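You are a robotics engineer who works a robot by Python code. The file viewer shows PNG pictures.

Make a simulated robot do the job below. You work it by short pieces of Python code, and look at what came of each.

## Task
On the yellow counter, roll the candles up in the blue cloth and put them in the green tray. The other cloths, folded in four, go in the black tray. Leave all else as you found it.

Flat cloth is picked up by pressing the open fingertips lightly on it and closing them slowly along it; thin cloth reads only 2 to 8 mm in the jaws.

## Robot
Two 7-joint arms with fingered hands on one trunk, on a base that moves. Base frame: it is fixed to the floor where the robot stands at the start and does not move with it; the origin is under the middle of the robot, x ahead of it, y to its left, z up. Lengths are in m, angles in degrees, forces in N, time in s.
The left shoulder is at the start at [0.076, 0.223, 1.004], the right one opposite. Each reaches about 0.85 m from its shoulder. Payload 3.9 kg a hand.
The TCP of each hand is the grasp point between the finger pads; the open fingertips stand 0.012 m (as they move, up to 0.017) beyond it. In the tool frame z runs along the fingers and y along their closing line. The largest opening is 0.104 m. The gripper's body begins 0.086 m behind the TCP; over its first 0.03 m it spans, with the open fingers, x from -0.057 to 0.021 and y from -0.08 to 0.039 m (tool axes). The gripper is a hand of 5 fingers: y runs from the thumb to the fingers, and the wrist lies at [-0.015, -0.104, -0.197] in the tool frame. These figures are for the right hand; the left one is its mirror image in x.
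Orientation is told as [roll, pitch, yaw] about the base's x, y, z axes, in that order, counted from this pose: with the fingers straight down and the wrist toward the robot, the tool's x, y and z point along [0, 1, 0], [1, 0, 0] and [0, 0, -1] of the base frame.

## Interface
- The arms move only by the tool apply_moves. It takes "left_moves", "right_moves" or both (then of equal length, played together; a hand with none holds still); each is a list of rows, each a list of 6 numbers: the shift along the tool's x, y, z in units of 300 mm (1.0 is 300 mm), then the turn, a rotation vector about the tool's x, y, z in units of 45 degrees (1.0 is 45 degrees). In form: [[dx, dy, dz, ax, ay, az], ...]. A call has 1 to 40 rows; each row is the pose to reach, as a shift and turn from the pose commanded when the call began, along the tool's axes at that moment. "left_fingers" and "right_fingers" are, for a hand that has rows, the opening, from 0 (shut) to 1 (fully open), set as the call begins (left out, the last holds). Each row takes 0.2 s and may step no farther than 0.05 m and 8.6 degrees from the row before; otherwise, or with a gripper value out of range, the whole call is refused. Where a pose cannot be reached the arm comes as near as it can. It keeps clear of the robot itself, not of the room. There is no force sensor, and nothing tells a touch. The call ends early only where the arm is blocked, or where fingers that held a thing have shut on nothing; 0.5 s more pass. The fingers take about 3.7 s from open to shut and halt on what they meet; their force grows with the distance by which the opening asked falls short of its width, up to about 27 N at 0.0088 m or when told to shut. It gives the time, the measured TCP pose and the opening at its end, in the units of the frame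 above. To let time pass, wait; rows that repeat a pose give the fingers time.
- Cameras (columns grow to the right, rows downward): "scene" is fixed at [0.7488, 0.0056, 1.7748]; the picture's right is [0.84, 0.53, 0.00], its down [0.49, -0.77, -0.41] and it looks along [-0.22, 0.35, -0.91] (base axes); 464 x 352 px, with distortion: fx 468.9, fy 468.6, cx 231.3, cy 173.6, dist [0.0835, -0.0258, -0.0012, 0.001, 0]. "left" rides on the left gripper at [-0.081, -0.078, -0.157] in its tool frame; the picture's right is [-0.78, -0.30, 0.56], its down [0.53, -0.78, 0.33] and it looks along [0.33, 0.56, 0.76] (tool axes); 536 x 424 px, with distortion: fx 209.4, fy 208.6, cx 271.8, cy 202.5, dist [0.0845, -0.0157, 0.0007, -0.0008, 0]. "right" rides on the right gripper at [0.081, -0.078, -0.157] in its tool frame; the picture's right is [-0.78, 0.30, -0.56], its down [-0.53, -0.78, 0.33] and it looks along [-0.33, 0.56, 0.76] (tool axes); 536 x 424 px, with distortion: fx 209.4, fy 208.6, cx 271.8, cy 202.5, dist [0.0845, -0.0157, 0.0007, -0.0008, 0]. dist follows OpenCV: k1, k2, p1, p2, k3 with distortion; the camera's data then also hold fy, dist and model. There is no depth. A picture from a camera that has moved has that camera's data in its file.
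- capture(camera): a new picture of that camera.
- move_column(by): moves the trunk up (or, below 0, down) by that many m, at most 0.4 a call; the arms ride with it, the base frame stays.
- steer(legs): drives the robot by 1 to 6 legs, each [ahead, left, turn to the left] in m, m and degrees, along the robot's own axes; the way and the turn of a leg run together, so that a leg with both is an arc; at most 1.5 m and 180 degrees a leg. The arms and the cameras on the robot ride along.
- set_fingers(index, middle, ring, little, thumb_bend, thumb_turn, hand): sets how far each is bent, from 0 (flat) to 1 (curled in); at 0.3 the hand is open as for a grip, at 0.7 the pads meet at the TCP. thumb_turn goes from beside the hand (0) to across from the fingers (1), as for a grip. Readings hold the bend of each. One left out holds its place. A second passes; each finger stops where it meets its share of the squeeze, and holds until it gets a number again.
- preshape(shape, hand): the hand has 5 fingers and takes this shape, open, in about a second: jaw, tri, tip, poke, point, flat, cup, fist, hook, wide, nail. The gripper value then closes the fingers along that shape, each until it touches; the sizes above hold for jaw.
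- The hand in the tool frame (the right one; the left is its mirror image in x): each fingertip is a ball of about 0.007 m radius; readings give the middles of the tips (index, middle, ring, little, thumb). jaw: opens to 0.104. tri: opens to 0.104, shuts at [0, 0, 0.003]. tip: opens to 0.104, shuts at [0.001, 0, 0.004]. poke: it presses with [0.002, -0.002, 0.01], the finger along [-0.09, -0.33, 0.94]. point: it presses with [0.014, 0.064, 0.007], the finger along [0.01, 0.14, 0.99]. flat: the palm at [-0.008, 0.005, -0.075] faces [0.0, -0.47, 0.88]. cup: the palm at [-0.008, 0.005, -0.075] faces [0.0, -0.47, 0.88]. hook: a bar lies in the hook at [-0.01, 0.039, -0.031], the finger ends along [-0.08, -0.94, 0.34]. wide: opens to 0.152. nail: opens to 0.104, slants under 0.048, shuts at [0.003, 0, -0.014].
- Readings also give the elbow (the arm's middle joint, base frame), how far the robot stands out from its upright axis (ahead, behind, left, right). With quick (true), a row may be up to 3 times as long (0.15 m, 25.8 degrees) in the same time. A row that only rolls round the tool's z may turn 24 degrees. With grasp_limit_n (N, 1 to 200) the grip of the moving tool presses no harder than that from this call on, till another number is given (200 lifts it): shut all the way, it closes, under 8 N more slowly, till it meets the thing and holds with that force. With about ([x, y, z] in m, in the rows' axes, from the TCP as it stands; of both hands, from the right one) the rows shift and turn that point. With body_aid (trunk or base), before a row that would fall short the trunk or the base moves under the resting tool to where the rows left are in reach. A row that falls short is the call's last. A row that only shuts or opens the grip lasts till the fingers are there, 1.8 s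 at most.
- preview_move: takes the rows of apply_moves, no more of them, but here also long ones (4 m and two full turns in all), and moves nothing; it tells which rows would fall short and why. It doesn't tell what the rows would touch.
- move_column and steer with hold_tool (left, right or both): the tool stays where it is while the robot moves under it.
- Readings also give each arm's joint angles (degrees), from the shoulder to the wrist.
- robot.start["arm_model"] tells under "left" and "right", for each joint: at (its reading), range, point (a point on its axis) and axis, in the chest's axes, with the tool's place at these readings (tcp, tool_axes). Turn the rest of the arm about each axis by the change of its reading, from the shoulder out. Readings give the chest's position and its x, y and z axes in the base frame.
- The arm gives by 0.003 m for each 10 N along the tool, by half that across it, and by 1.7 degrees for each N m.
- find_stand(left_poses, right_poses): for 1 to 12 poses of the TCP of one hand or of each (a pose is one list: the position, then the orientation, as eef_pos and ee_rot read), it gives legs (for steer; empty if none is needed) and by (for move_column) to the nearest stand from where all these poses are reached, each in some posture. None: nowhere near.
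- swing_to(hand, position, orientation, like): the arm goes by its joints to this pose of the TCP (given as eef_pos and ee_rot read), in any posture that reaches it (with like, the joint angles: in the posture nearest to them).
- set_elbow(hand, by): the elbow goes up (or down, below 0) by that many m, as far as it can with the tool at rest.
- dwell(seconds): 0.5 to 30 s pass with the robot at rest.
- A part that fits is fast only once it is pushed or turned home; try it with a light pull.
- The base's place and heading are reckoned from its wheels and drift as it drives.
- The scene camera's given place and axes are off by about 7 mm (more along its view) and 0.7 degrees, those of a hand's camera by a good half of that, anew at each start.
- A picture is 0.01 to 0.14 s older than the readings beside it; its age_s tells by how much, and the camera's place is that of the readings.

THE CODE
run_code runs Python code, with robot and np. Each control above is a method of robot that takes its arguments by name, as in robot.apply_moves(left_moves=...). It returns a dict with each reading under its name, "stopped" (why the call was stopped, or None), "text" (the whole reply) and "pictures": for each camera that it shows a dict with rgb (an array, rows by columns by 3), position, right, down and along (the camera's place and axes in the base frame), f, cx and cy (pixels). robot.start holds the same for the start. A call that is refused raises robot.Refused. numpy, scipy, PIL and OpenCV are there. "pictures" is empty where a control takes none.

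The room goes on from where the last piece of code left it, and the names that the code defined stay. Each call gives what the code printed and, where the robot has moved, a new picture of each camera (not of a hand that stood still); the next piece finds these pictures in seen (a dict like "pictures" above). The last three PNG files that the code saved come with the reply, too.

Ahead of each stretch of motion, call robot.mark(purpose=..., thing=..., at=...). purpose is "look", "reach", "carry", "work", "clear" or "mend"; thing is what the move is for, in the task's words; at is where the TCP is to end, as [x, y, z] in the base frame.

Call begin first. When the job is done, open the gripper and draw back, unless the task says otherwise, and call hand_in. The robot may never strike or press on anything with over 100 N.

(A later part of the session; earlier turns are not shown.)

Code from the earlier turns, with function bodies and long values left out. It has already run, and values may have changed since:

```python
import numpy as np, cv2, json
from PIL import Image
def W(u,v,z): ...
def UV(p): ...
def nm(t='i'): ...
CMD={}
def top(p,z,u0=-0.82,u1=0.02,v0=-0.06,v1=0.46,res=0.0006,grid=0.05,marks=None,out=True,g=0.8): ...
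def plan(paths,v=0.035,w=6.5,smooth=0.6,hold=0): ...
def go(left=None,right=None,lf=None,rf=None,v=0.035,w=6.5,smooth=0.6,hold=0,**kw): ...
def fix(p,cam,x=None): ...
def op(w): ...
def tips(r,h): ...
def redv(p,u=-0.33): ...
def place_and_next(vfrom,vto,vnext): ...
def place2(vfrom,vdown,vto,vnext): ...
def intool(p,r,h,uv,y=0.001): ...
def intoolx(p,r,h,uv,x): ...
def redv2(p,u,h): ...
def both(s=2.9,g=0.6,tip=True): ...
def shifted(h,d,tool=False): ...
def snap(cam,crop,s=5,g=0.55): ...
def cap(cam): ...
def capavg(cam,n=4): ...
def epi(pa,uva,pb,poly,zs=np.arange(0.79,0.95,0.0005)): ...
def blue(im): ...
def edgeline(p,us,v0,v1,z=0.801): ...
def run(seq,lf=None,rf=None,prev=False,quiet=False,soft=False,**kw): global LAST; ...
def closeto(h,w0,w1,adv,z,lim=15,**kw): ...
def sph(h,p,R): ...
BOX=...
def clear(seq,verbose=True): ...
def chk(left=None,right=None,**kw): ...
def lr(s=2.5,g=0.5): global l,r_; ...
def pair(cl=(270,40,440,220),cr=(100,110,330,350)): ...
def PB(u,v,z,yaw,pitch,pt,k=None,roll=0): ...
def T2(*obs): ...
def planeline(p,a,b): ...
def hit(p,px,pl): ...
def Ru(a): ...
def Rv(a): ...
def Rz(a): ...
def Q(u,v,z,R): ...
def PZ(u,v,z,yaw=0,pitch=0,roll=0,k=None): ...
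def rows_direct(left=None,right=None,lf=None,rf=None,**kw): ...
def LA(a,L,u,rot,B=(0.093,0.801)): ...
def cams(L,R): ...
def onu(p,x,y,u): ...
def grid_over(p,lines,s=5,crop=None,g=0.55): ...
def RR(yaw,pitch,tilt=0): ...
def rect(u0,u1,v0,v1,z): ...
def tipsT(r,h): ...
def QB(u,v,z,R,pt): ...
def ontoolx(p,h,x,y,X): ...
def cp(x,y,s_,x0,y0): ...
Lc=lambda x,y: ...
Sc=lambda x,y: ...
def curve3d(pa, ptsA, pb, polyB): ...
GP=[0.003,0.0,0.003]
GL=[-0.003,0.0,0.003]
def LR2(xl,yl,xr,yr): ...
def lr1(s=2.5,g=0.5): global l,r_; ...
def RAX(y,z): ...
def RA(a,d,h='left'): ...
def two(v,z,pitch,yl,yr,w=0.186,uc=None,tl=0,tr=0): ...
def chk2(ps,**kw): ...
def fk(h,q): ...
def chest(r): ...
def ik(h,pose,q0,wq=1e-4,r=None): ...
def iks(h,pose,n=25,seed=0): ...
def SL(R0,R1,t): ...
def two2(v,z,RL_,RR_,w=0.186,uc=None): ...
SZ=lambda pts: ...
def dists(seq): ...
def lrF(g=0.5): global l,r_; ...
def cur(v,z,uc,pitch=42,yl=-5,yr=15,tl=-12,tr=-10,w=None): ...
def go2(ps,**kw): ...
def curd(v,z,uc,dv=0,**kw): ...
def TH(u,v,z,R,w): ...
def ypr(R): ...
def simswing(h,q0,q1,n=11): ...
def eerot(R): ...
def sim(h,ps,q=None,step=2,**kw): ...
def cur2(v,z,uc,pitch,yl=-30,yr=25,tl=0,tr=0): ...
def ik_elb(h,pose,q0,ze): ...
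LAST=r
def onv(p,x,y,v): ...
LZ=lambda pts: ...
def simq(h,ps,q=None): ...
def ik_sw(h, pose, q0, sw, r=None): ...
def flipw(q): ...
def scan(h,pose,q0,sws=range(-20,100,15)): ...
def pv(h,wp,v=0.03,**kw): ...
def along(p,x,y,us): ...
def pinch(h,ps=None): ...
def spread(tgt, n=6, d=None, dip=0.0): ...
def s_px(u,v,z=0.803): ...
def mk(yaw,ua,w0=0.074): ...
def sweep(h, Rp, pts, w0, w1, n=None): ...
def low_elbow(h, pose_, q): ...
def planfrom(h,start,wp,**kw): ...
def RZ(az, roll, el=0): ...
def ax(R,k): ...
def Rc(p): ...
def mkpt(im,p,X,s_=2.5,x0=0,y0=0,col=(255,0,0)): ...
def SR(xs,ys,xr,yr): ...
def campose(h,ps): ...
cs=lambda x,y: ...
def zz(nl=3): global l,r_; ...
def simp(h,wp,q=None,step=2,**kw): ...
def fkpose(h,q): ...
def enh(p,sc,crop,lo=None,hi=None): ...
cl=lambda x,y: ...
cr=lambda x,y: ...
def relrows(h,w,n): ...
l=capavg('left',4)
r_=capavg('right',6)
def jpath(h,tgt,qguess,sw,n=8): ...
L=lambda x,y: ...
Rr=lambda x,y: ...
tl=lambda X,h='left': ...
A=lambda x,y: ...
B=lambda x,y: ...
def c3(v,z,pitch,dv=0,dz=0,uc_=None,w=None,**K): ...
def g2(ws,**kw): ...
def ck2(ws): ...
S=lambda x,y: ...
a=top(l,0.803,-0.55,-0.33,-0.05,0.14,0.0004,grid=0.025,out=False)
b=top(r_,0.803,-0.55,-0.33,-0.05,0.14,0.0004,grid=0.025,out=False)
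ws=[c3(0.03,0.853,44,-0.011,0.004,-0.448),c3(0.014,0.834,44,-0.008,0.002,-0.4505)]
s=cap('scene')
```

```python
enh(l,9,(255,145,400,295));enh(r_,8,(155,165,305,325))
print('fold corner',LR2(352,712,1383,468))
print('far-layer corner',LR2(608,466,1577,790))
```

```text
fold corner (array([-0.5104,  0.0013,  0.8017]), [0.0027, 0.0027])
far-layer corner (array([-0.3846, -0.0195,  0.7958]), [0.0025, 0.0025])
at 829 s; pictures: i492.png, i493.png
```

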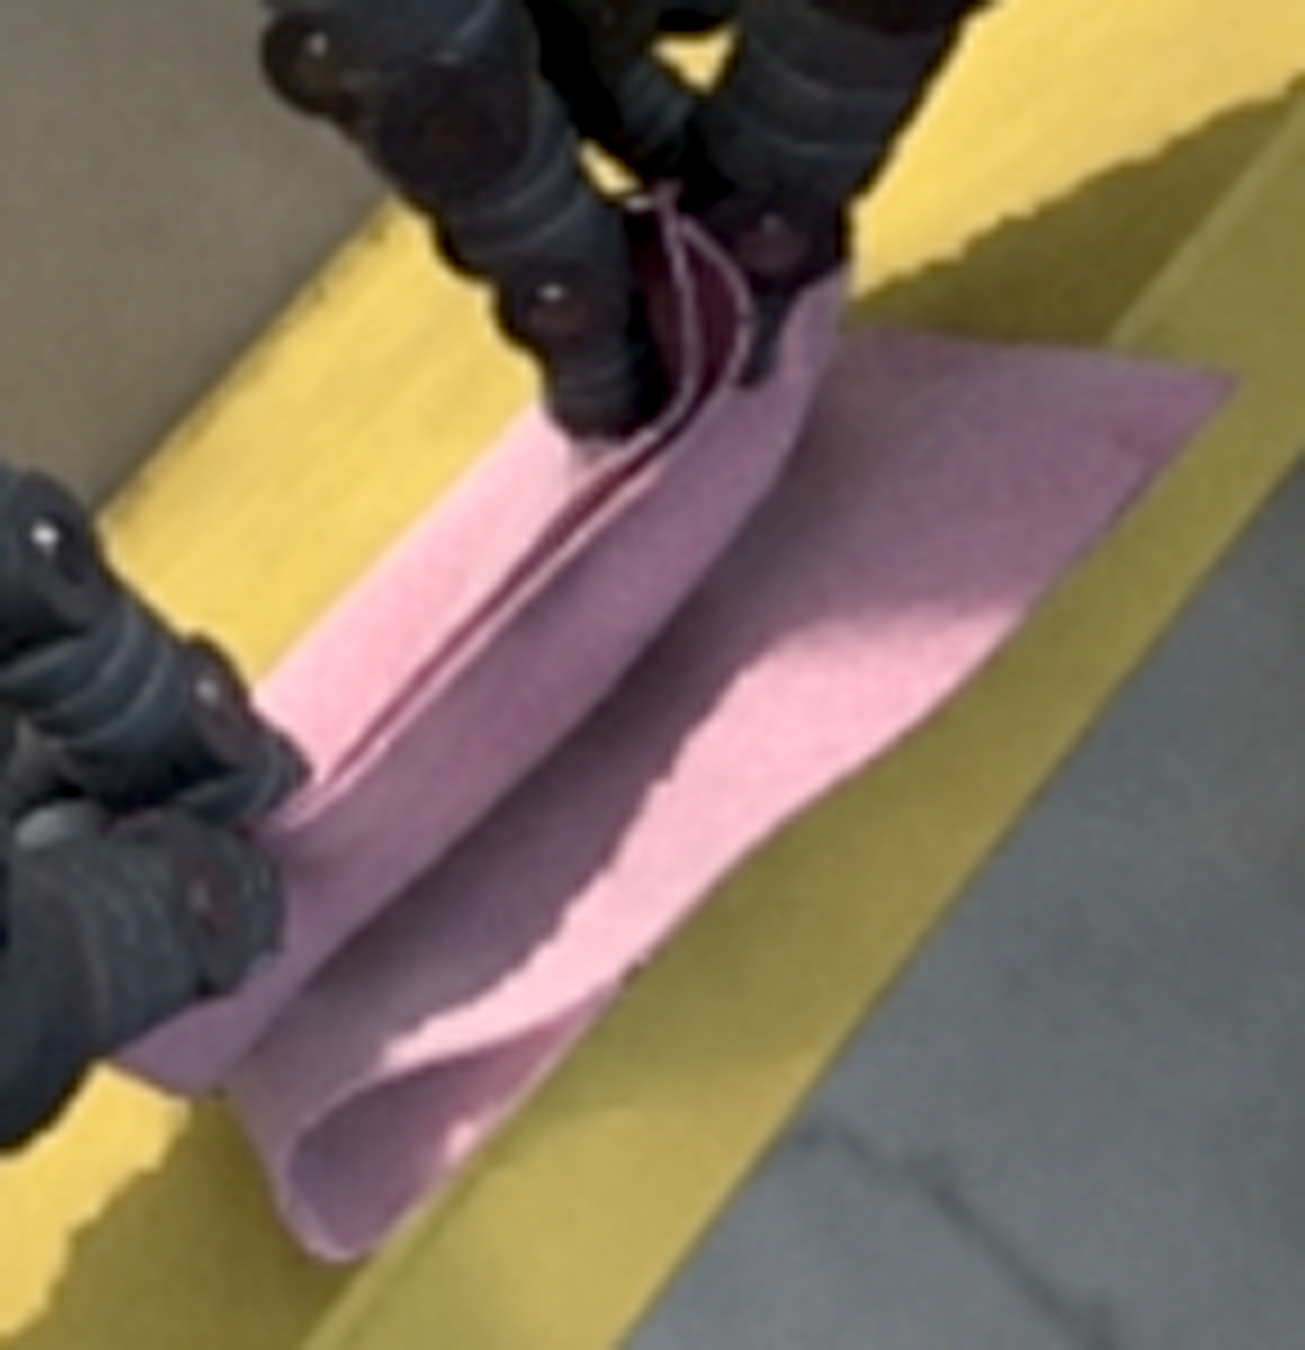

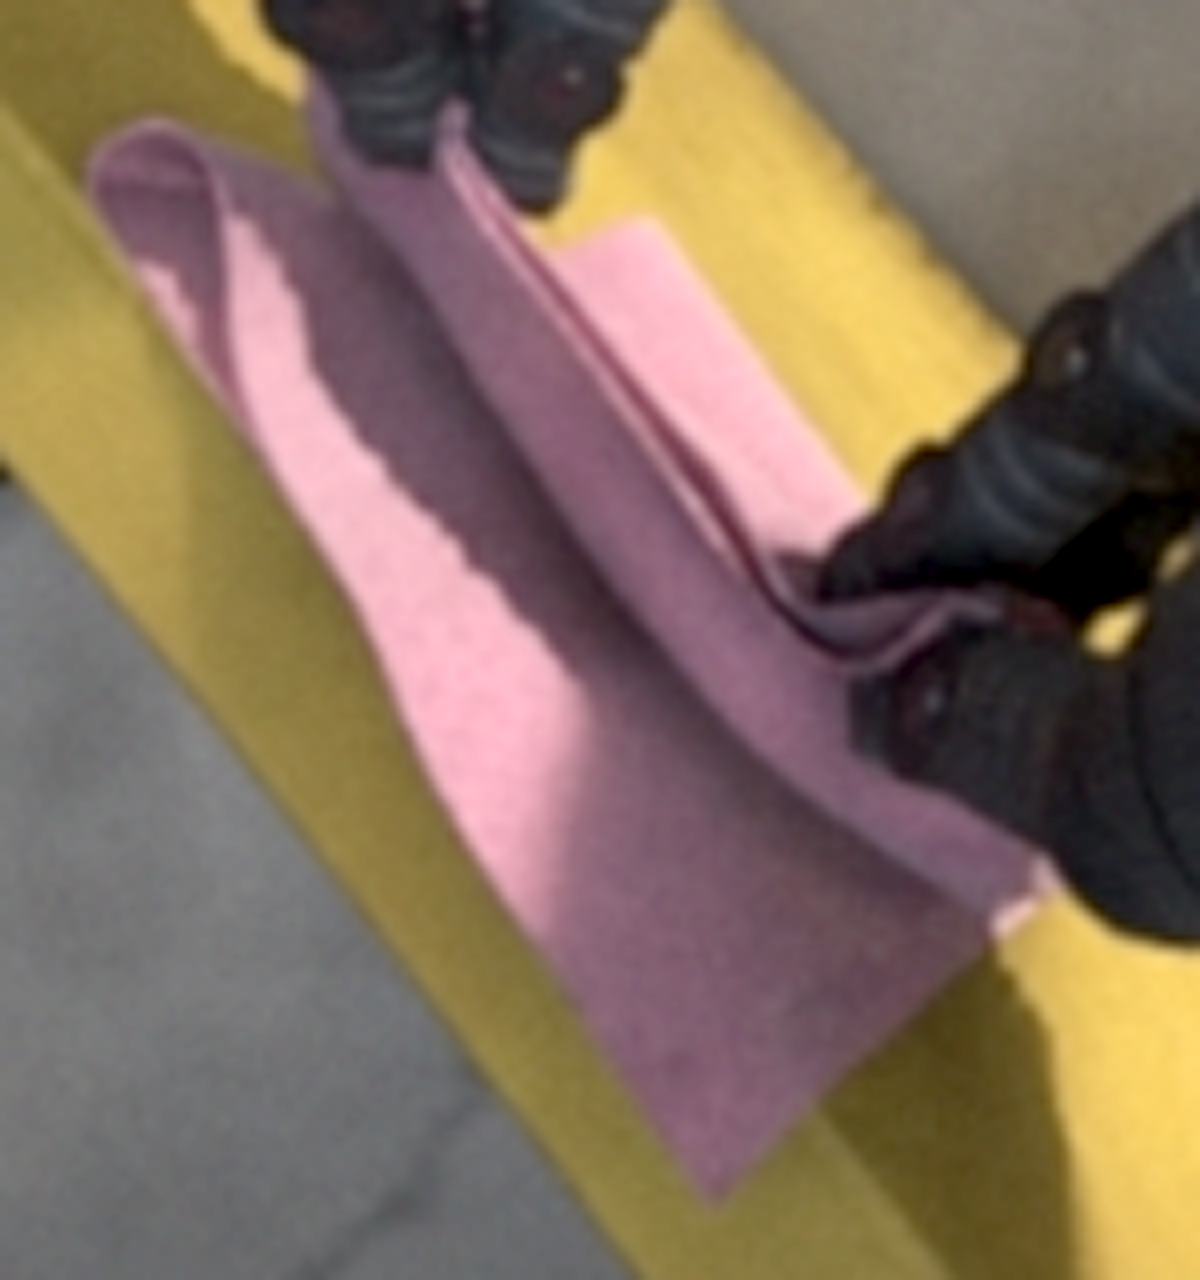

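```python
ws=[c3(0.015,0.818,44,-0.005,0.001,-0.4505),c3(0.014,0.8105,44,-0.004,0,-0.4505),c3(0.004,0.8095,44,-0.009,0,-0.4495),c3(-0.006,0.809,44,-0.014,0,-0.4485)]
r=g2(ws,v=0.006,smooth=0.4)
print(np.round([UV(t) for t in tips(r,'left')],3)[[0,1,4]].tolist(),np.round([UV(t) for t in tips(r,'right')],3)[[0,1,4]].tolist())
lr1();s=cap('scene');top(s,0.805,-0.6,-0.3,-0.08,0.18,0.0004)
```

```text
t 831.6 stopped None
  left uvz [-0.4878 -0.0133  0.8139] rot [8.6, -39.5, 63.8] w 0.0 elb [-0.89 -0.18  0.98] q [38, 16, -97, 95, -45, -62, 91]
  right uvz [-0.4071  0.0002  0.8142] rot [-11.2, -38.9, 137.0] w 0.0 elb [-0.19 -0.45  0.99] q [-5, 42, -29, 104, 58, -1, -35]
[[-0.48, -0.013, 0.812], [-0.496, -0.003, 0.813], [-0.489, -0.014, 0.809]] [[-0.417, 0.0, 0.812], [-0.4, 0.011, 0.815], [-0.405, -0.001, 0.808]]
at 832 s; pictures: scene, right, left, i494.png, top495.png
```

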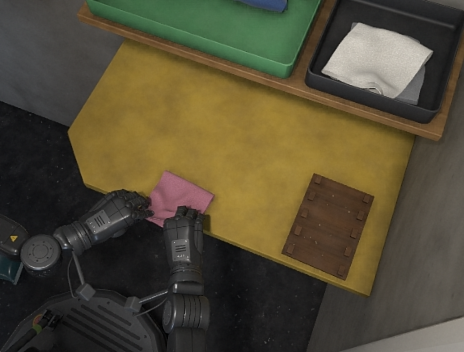

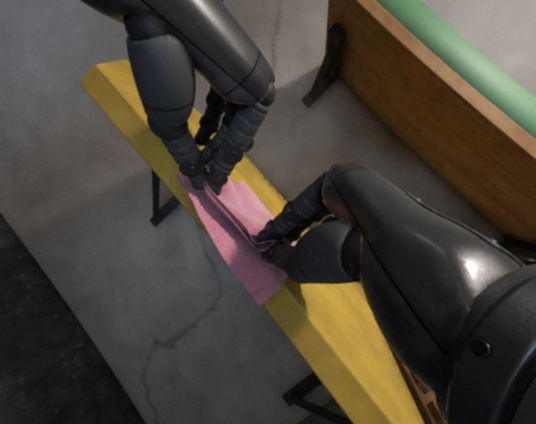

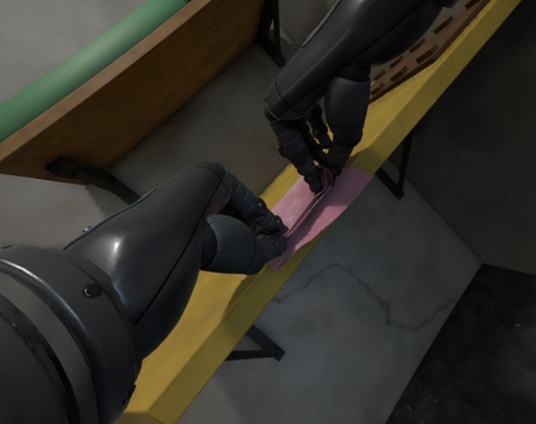

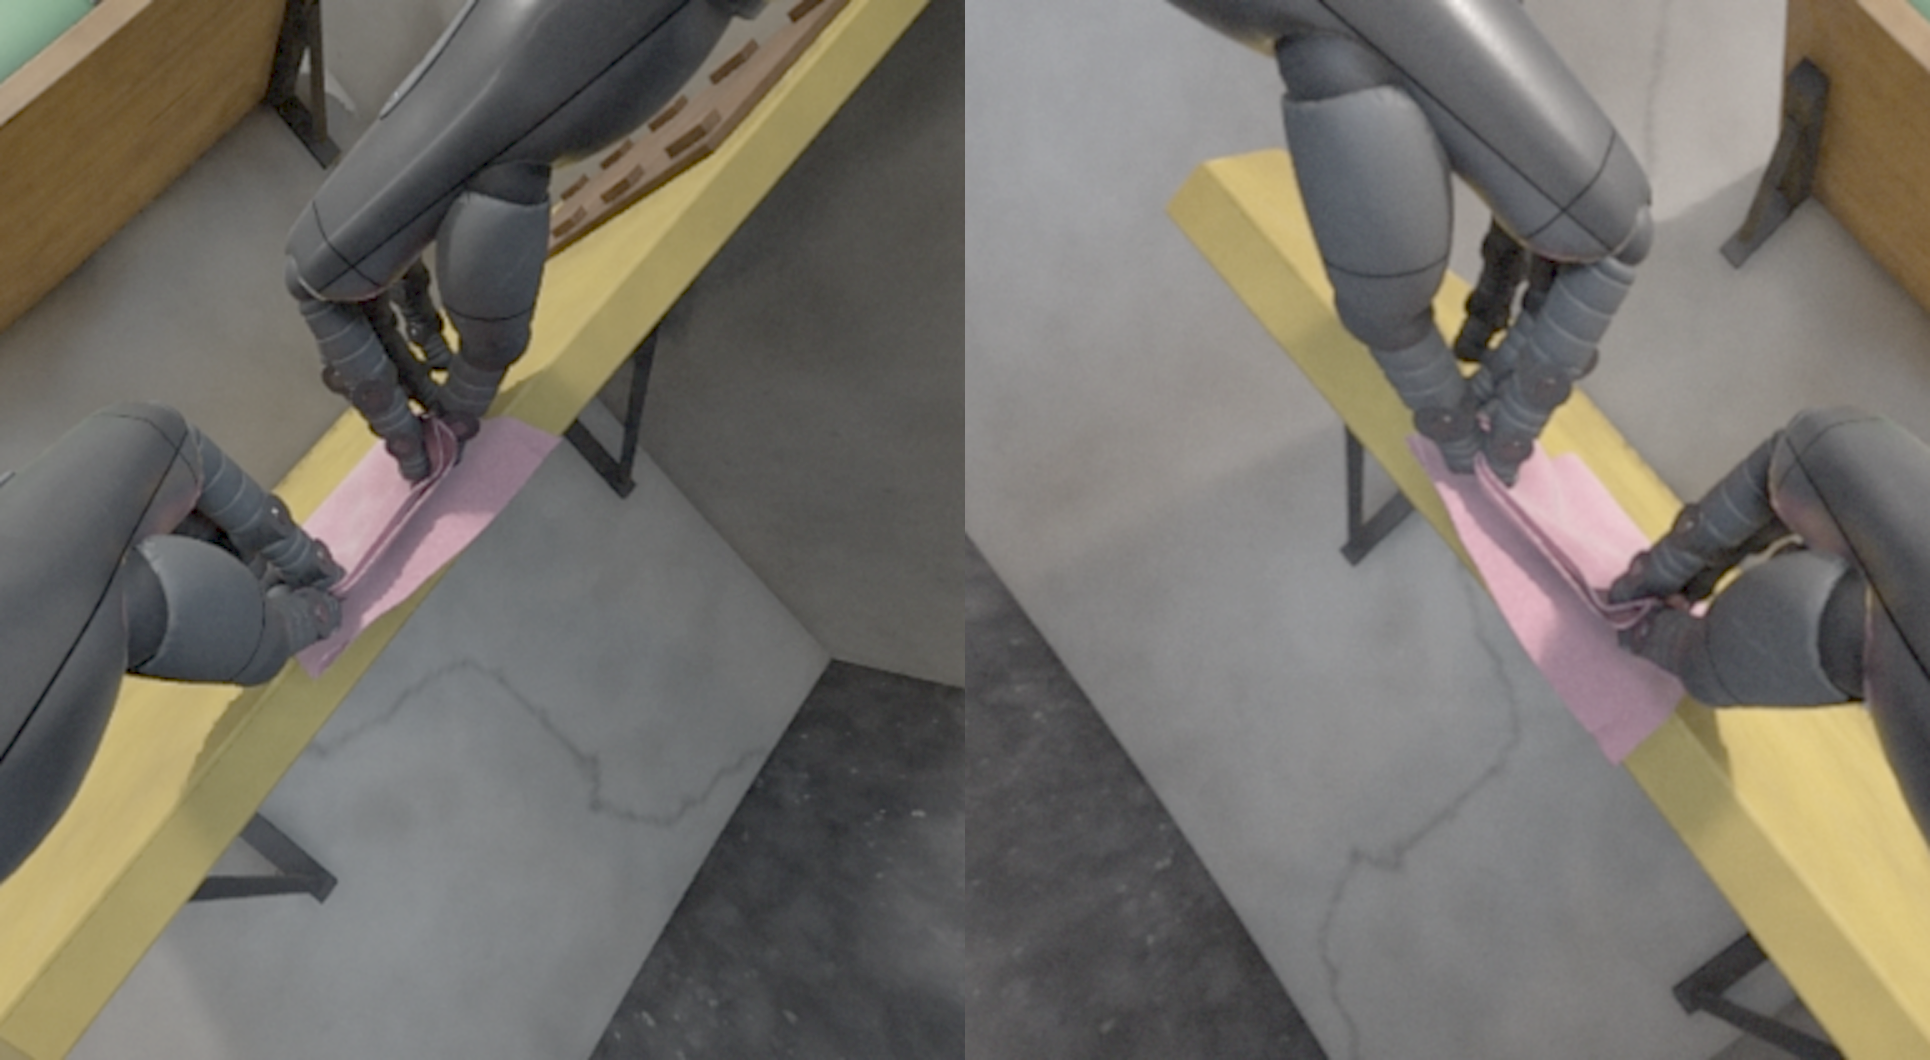

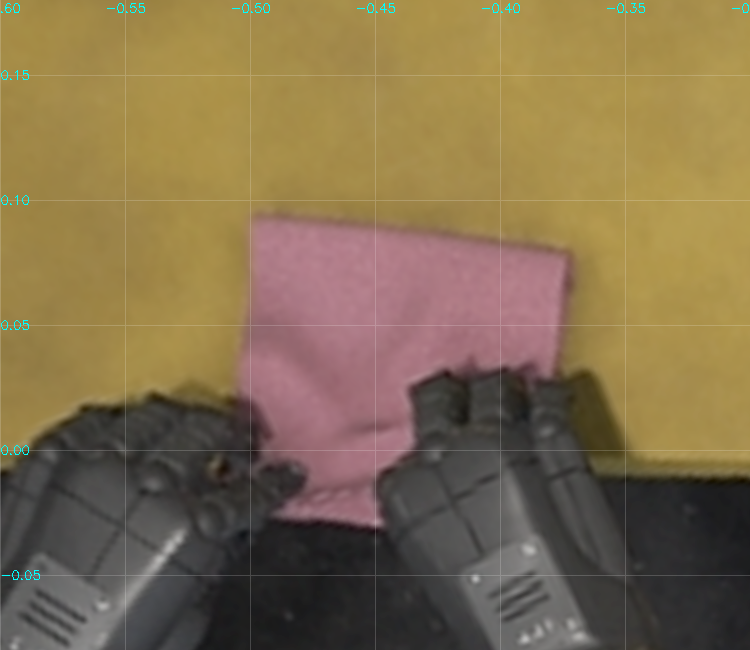

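```python
print('fold corner',LR2(315,679,1406,436))
print('far-layer corner',LR2(560,438,1617,765))
poly=[Rr(1478,462),Rr(1490,490),Rr(1540,550),Rr(1590,605),Rr(1615,626),Rr(1640,618),Rr(1660,603)]
o=curve3d(l,[L(345,598),L(370,565),L(400,528),L(435,490),L(453,460),L(445,430)],r_,poly)
poly=[Rr(1406,436),Rr(1435,490),Rr(1470,560),Rr(1520,640),Rr(1570,705),Rr(1617,765)]
o=curve3d(l,[L(360,630),L(420,588),L(480,535),L(520,485)],r_,poly)
enh(l,9,(255,145,400,295));enh(r_,8,(155,165,305,325))
```

```text
fold corner (array([-0.5078, -0.0204,  0.7961]), [0.0014, 0.0014])
far-layer corner (array([-0.3797, -0.0292,  0.7855]), [0.0023, 0.0023])
[287.5 238.7] (array([-0.4808, -0.0265,  0.8106]), 0.0)
[297.5 225.5] (array([-0.4019,  0.2969,  0.6901]), 0.0002)
[309.5 210.7] (array([-0.4066,  0.1152,  0.759 ]), 0.0)
[323.5 195.5] (array([-0.4549, -0.0874,  0.8342]), 0.0)
[330.7 183.5] (array([-0.4095, -0.0119,  0.8079]), 0.0001)
[327.5 171.5] (array([-0.4074, -0.0198,  0.821 ]), 0.0001)
[293.5 251.5] (array([-0.4878, -0.0556,  0.8117]), 0.0004)
[317.5 234.7] (array([-0.4663, -0.0543,  0.8053]), 0.0)
[341.5 213.5] (array([-0.4445, -0.0631,  0.8056]), 0.0)
[357.5 193.5] (array([-0.437 , -0.085 ,  0.8173]), 0.0)
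at 832 s; pictures: i496.png, i497.png
```

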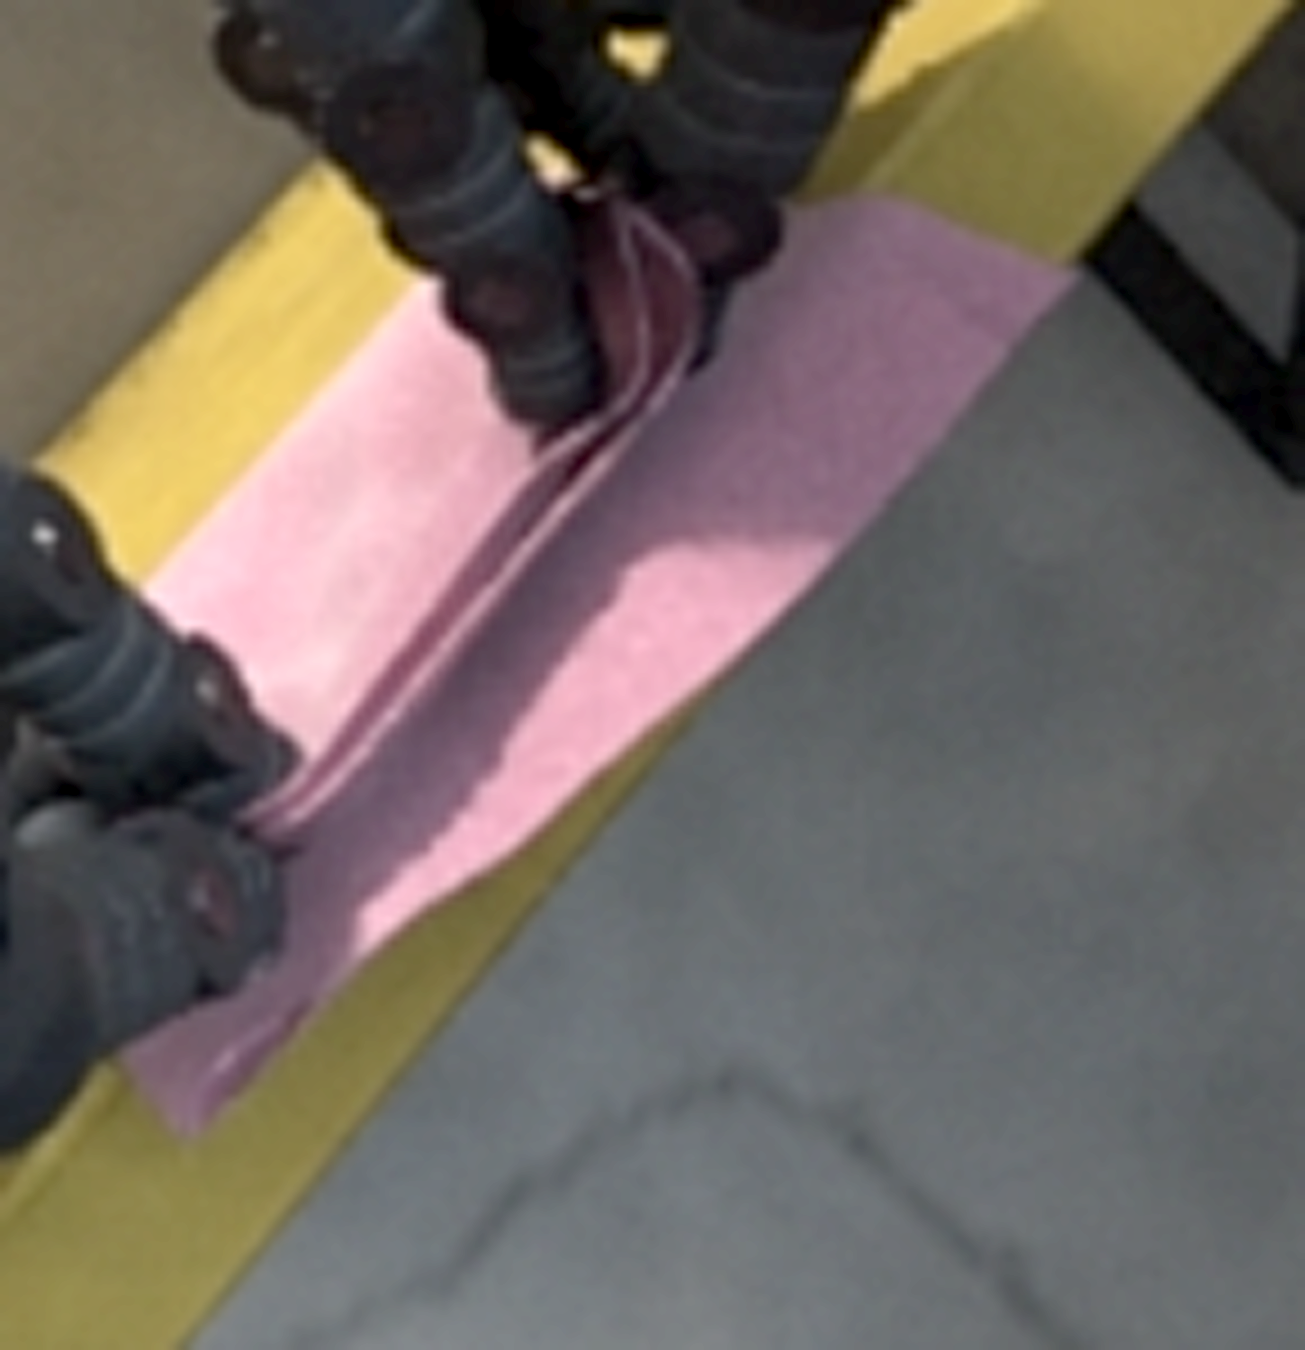

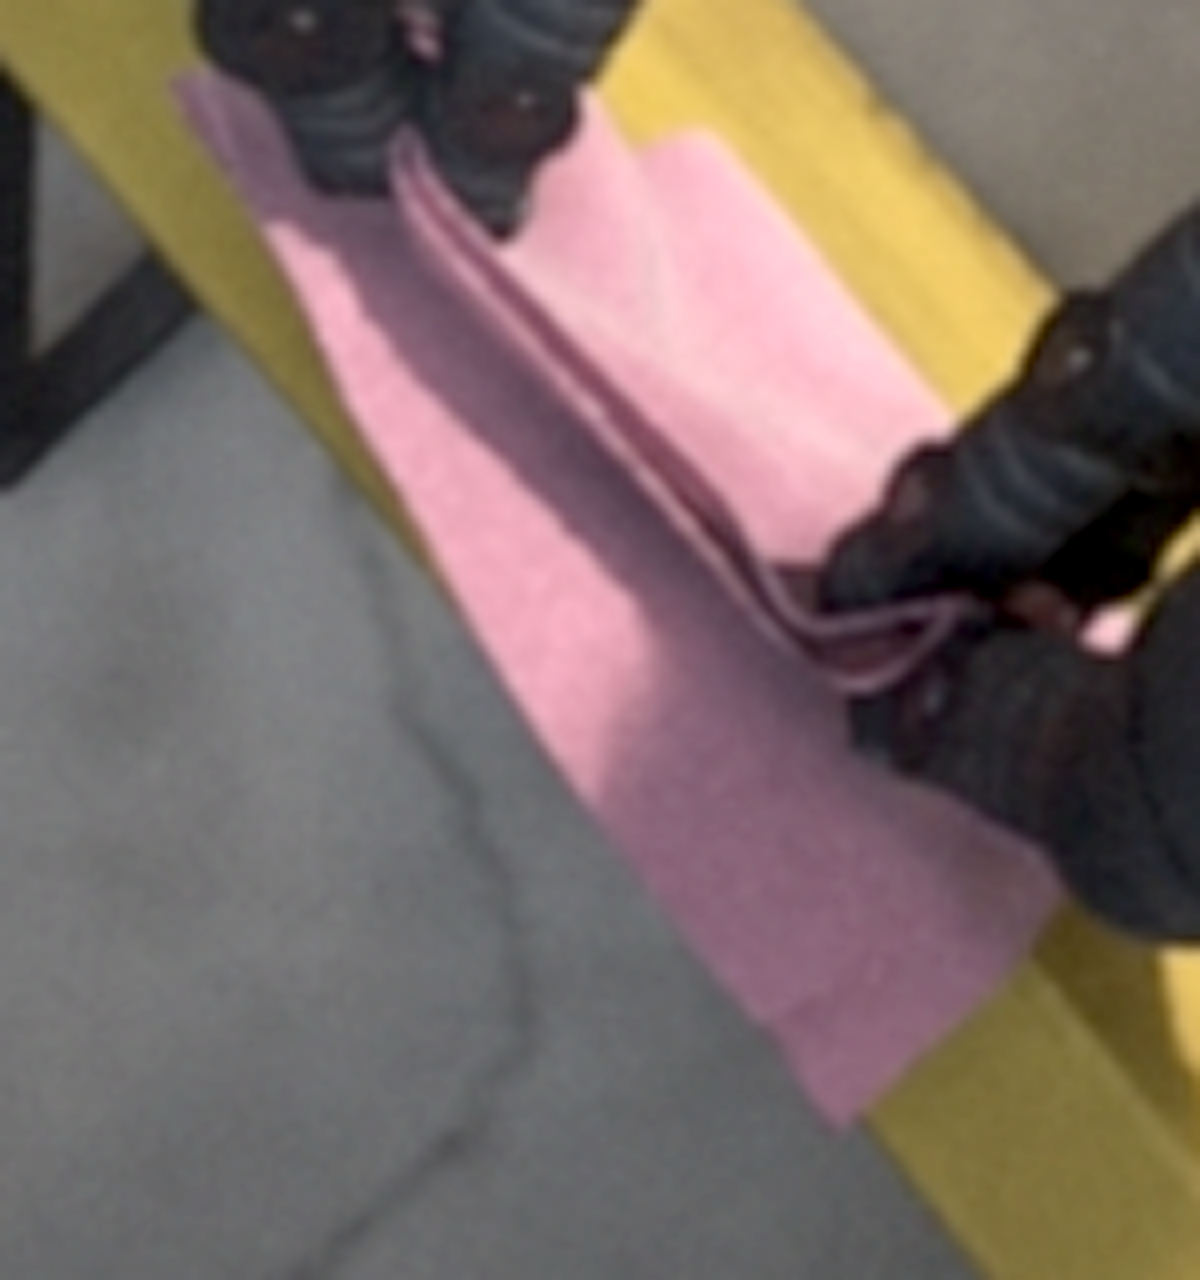

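```python
pl,pr=pinch('left'),pinch('right')
r=go(left=[QB(pl[0]-0.001,pl[1],0.812,CMD['left'][1],GL)],right=[QB(pr[0],pr[1]-0.002,0.816,CMD['right'][1],GP),QB(pr[0]+0.001,pr[1]-0.011,0.813,CMD['right'][1],GP)],v=0.006,smooth=0.3,soft=True,quiet=True)
robot.mark(purpose='clear',thing='pink cloth',at=list(map(float,W(-0.42,-0.06,0.82))))
r=run({'left':relrows('left',0.024,5),'right':relrows('right',0.024,5)},lf=op(0.024),rf=op(0.024),soft=True)
lr1();s=cap('scene');top(s,0.805,-0.6,-0.3,-0.08,0.18,0.0004)
```

```text
t 835.0 stopped None
  left uvz [-0.4839 -0.0069  0.8236] rot [8.6, -39.3, 63.8] w 0.0254 elb [-0.89 -0.17  0.99] q [39, 16, -96, 96, -43, -62, 89]
  right uvz [-0.4121 -0.0024  0.8231] rot [-11.2, -38.6, 136.9] w 0.0232 elb [-0.2  -0.46  0.98] q [-8, 39, -25, 106, 56, -5, -35]
at 835 s; pictures: scene, right, left, i498.png, top499.png
```

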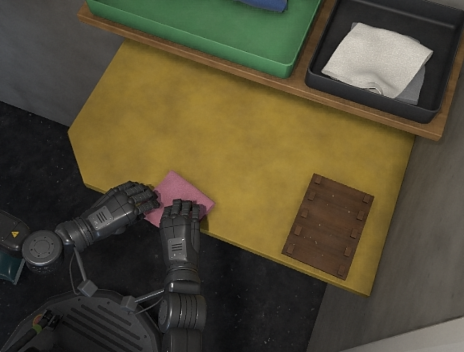

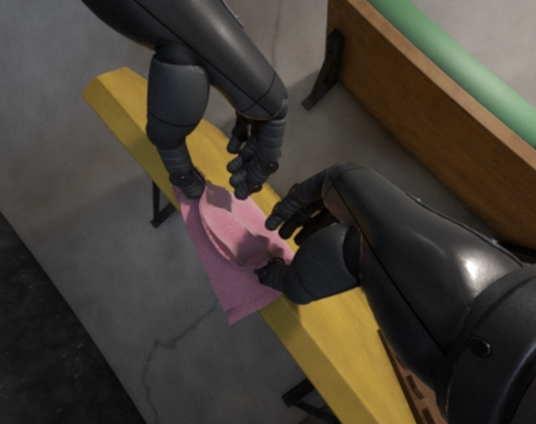

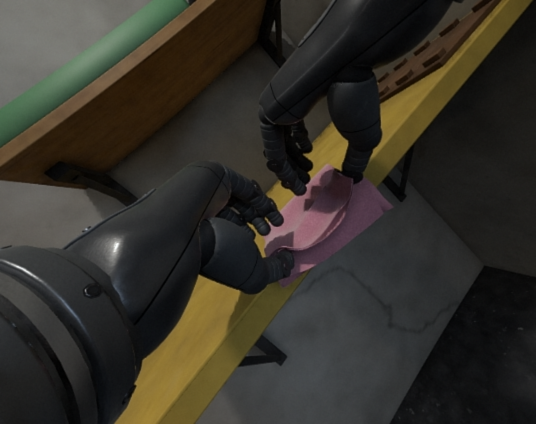

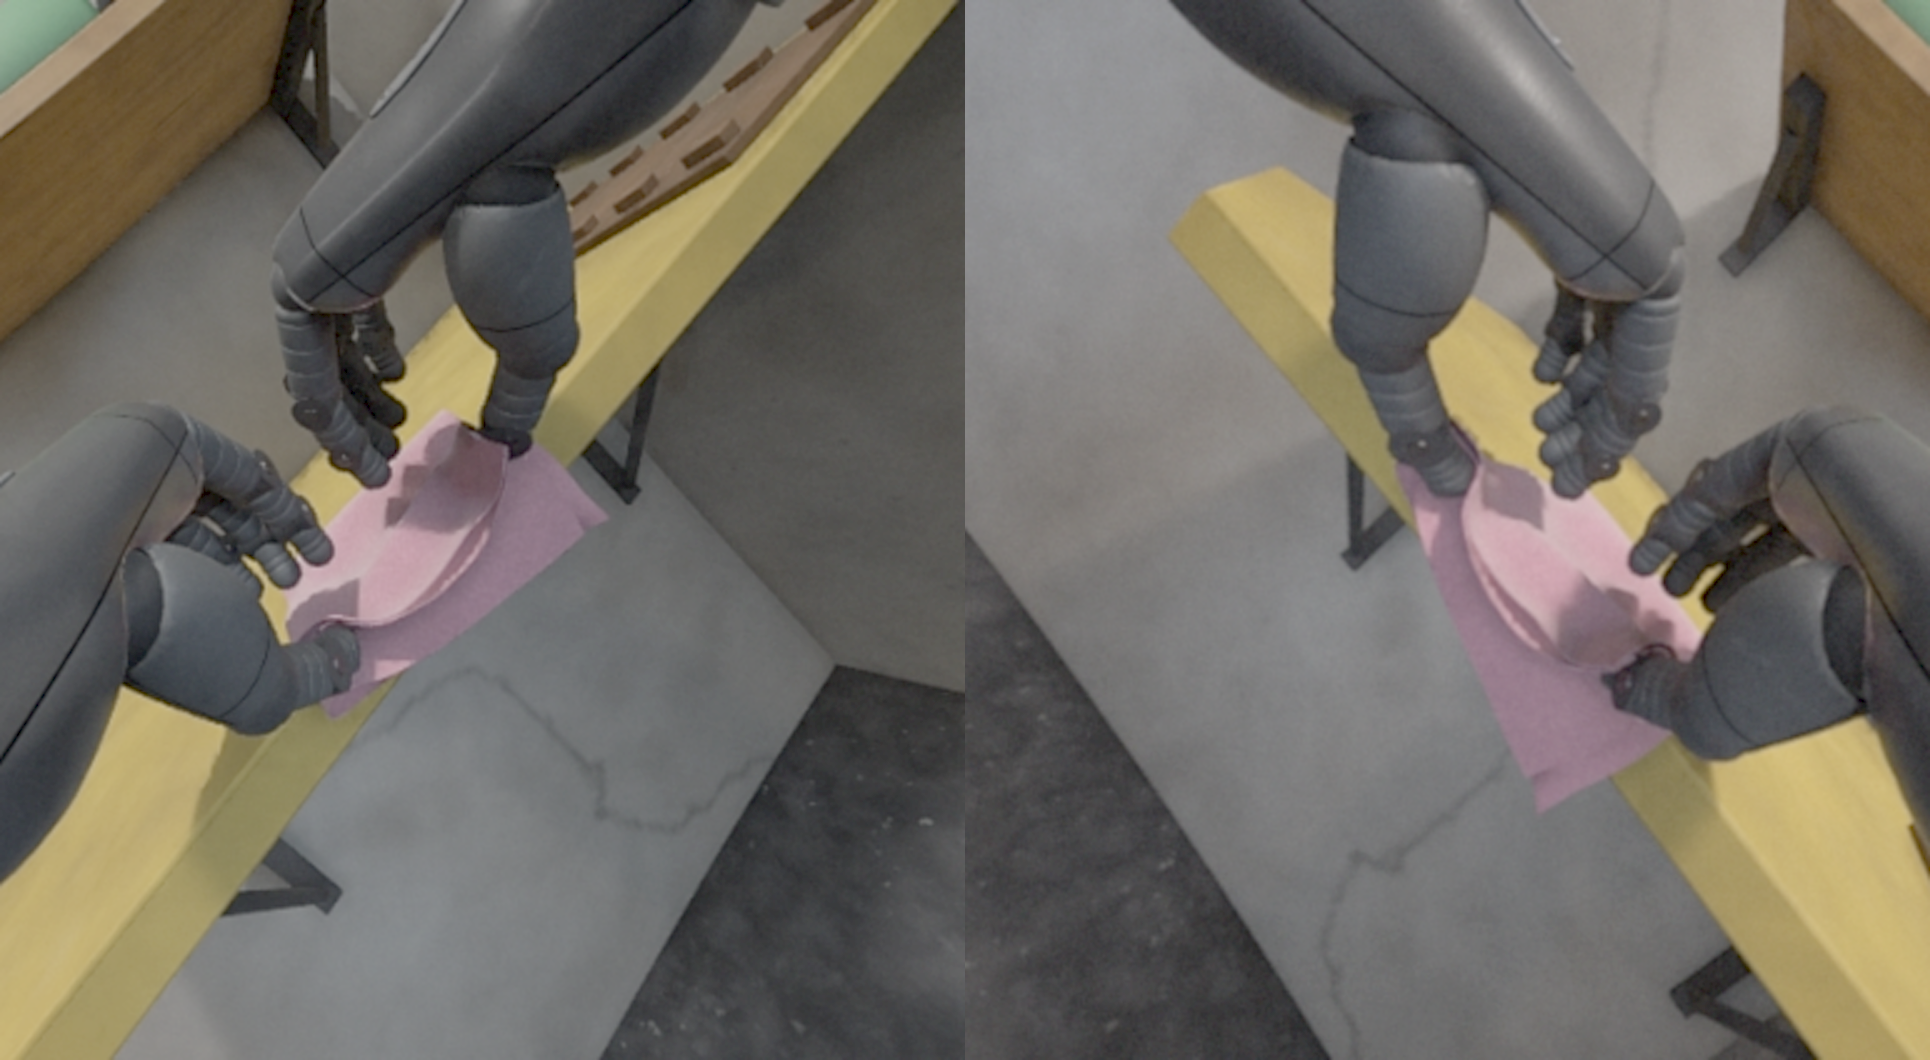

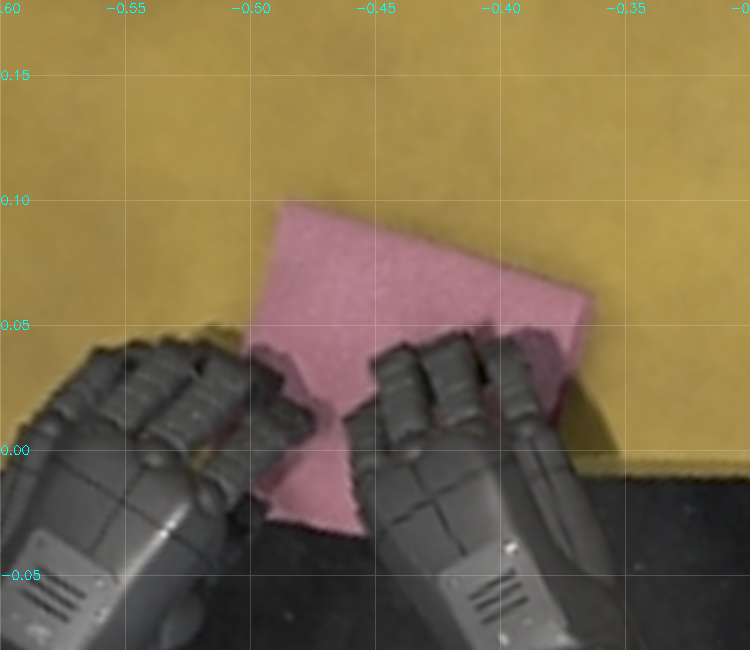

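```python
print('lower right corner',LR2(608,518,1540,812))
print('lower left corner',LR2(330,719,1397,465))
print('upper right corner',LR2(507,448,1640,655), 'upper left', LR2(315,622,1460,428))
print('upper hem mid',LR2(440,592,1500,600))
for h in('left','right'): print(h,np.round([UV(t) for t in tips(LAST,h)],3).tolist())
print(BOX)
enh(l,7,(255,150,410,300));enh(r_,7,(160,160,310,335))
```

```text
lower right corner (array([-0.3881, -0.0302,  0.7634]), [0.0024, 0.0024])
lower left corner (array([-0.5104, -0.0178,  0.7933]), [0.002, 0.002])
upper right corner (array([-0.4055, -0.0393,  0.8208]), [0.0023, 0.0023]) upper left (array([-0.4907, -0.0435,  0.8297]), [0.0018, 0.0018])
upper hem mid (array([-0.4497, -0.0143,  0.7885]), [0.0021, 0.0021])
left [[-0.469, 0.004, 0.832], [-0.483, 0.012, 0.834], [-0.497, 0.019, 0.84], [-0.513, 0.021, 0.852], [-0.492, -0.017, 0.808]]
right [[-0.427, 0.009, 0.831], [-0.412, 0.018, 0.834], [-0.397, 0.024, 0.839], [-0.383, 0.025, 0.853], [-0.403, -0.013, 0.809]]
{'shelf': ([-0.667, 0.187, 1.113], [-0.025, 0.41, 1.131]), 'brR': ([-0.083, 0.33, 1.03], [-0.05, 0.41, 1.113]), 'brR2': ([-0.083, 0.23, 1.095], [-0.05, 0.41, 1.113]), 'brL': ([-0.66, 0.33, 1.03], [-0.625, 0.41, 1.113]), 'brL2': ([-0.66, 0.23, 1.095], [-0.625, 0.41, 1.113]), 'back': ([-3, 0.407, 0], [1, 1, 3]), 'wall': ([0, -2, 0], [1, 1, 3]), 'counter': ([-0.752, 0, 0.775], [0, 0.41, 0.8]), 'trayfront': ([-0.65, 0.2, 1.131], [-0.03, 0.21, 1.17])}
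at 835 s; pictures: i500.png, i501.png
```

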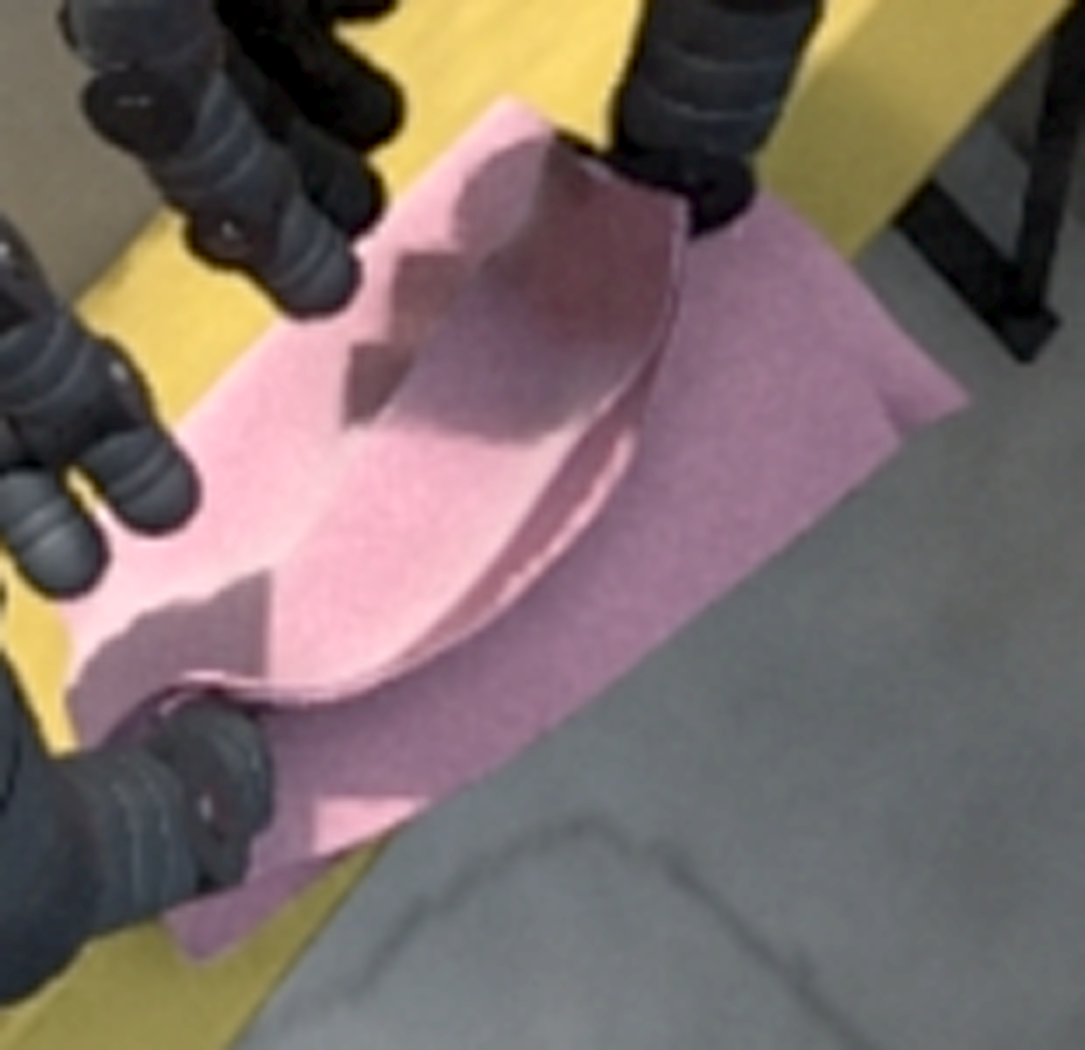

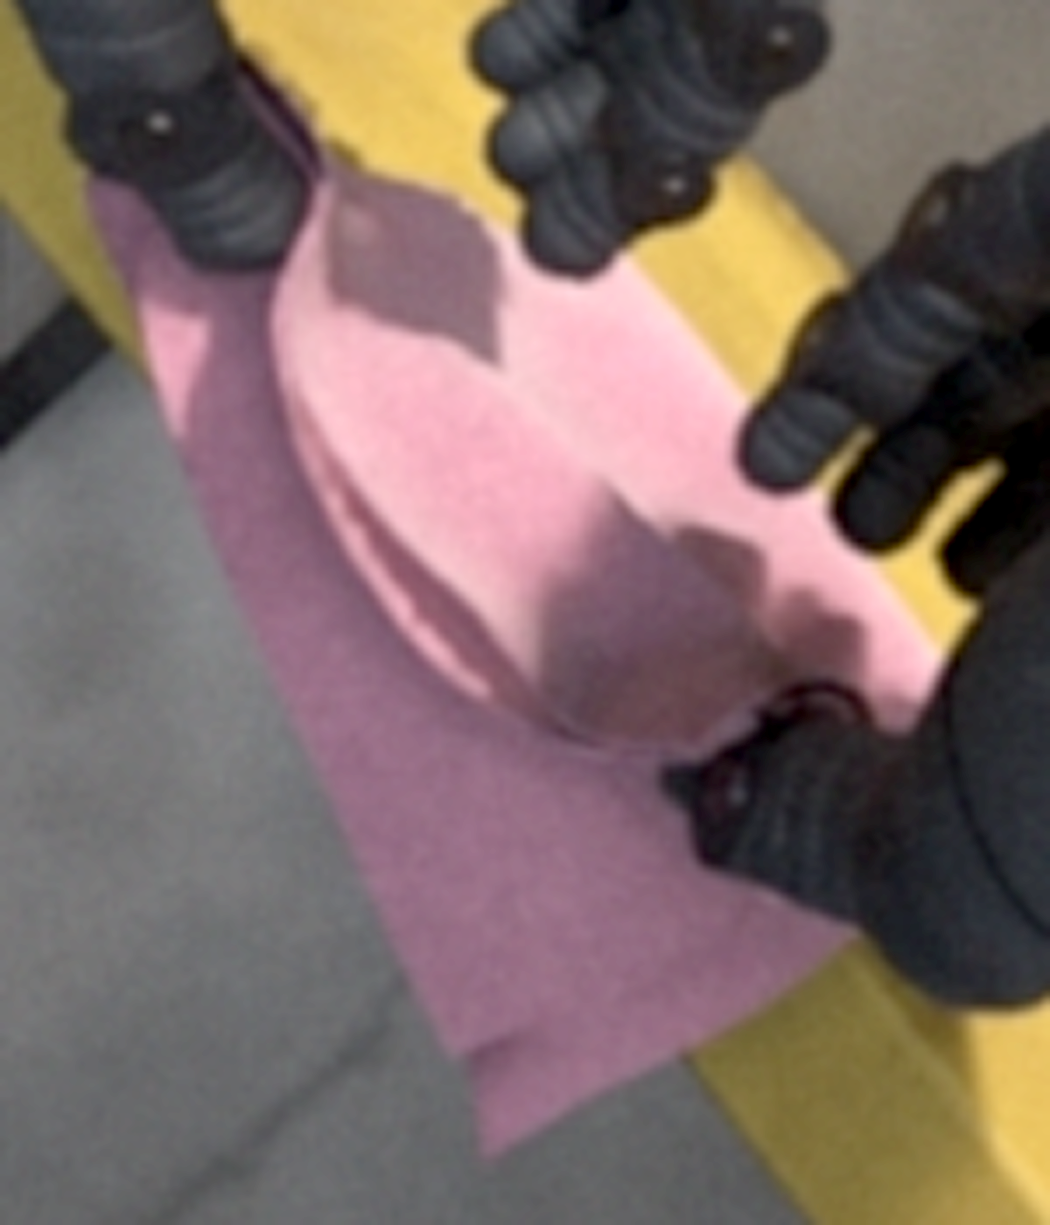

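```python
R0=CMD['left'][1]; Rpin=RR(-52,30); w=0.024
wl=[TH(-0.512,-0.022,0.812,SL(R0,Rpin,0.15),w),TH(-0.53,-0.015,0.826,SL(R0,Rpin,0.4),w),TH(-0.515,0.03,0.842,SL(R0,Rpin,0.75),w),TH(-0.482,0.056,0.832,Rpin,w),TH(-0.478,0.058,0.8095,Rpin,w)]
chk(left=wl); simp('left',wl)
sv=dict(CMD)
for yaw in (2,-5,-10):
    Rg=RR(yaw,62)
    CMD['left']=wl[-1]
    wr=[TH(-0.375,-0.022,0.812,CMD['right'][1],0.024),TH(-0.37,-0.06,0.79,SL(CMD['right'][1],Rg,0.3),0.04),TH(-0.41,-0.065,0.74,SL(CMD['right'][1],Rg,0.7),0.06),TH(-0.448,-0.03,0.728,Rg,0.08),TH(-0.448,0.0,0.74,Rg,0.08),TH(-0.448,-0.011,0.769,Rg,0.06),TH(-0.448,-0.014,0.80,Rg,0.02)]
    print(yaw); clear(plan({'right':wr})); print(pv('right',wr)); simp('right',wr,step=3)
    CMD.update(sv)
```

```text
clear {('left', 'counter'): (0.021, 5, 9)}
7 rows every row is in reach
left 
   [41, 20, -96, 99, -40, -58, 89] 0.0 [-0.91 -0.17  1.  ]
   [52, 25, -97, 100, -27, -43, 87] 0.0 [-0.94 -0.13  1.04]
   [58, 19, -98, 86, -19, -27, 88] 0.0 [-0.9  -0.11  1.06]
   [56, 17, -97, 82, -21, -24, 89] 0.0 [-0.89 -0.11  1.06]
2
clear {('right', 'counter'): (0.012, 7, 7)}
(10, 'every row is in reach\nright ')
   [-8, 43, -26, 106, 58, -2, -34] 0.0 [-0.18 -0.46  0.99]
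   [-16, 39, -29, 101, 54, 22, -33] 0.0 [-0.21 -0.5   0.98]
   [-10, 20, -34, 84, 49, 40, -34] 0.0 [-0.3  -0.47  0.93]
   [-13, 19, -29, 94, 52, 35, -41] 0.0 [-0.31 -0.49  0.93]
   [-13, 19, -29, 94, 52, 35, -41] 0.0 [-0.31 -0.49  0.93]
-5
clear {('right', 'counter'): (0.012, 8, 7)}
(11, 'every row is in reach\nright ')
   [-8, 43, -26, 106, 58, -2, -34] 0.0 [-0.19 -0.46  0.99]
   [-18, 37, -24, 103, 55, 17, -36] 0.0 [-0.22 -0.51  0.98]
   [-15, 19, -29, 88, 50, 38, -39] 0.0 [-0.31 -0.5   0.93]
   [-13, 11, -27, 89, 51, 38, -45] 0.0 [-0.35 -0.48  0.92]
   [-15, 12, -26, 93, 51, 36, -46] 0.0 [-0.35 -0.5   0.92]
-10
clear {('right', 'counter'): (0.01, 8, 7)}
(12, 'every row is in reach\nright ')
   [-8, 43, -26, 106, 58, -2, -34] 0.0 [-0.19 -0.46  0.99]
   [-20, 34, -22, 104, 55, 16, -39] 0.0 [-0.23 -0.52  0.97]
   [-17, 16, -26, 89, 49, 38, -42] 0.0 [-0.33 -0.51  0.93]
   [-14, 7, -24, 88, 50, 39, -48] 0.0 [-0.38 -0.49  0.91]
   [-16, 6, -23, 92, 50, 38, -50] 0.0 [-0.38 -0.5   0.92]
at 835 s; pictures: scene
```

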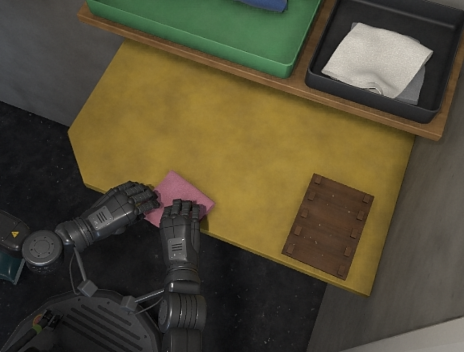

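```python
robot.mark(purpose='reach',thing='pink cloth',at=list(map(float,wl[-1][0])))
r=go(left=wl,v=0.016,smooth=0.4,soft=True)
print(np.round([UV(t) for t in tips(r,'left')],4)[4])
lr1();s=cap('scene');top(s,0.805,-0.6,-0.3,-0.08,0.18,0.0004)
```

```text
t 837.7 stopped None
  left uvz [-0.4651  0.0665  0.823 ] rot [-0.2, -30.1, 49.8] w 0.0254 elb [-0.9  -0.11  1.05] q [55, 17, -96, 83, -20, -25, 87]
  right uvz [-0.4124 -0.0027  0.8231] rot [-11.2, -38.6, 136.9] w 0.0232 elb [-0.2  -0.46  0.98] q [-8, 39, -24, 106, 56, -5, -35]
[-0.4767  0.0564  0.8101]
at 838 s; pictures: scene, left, i502.png, top503.png
```

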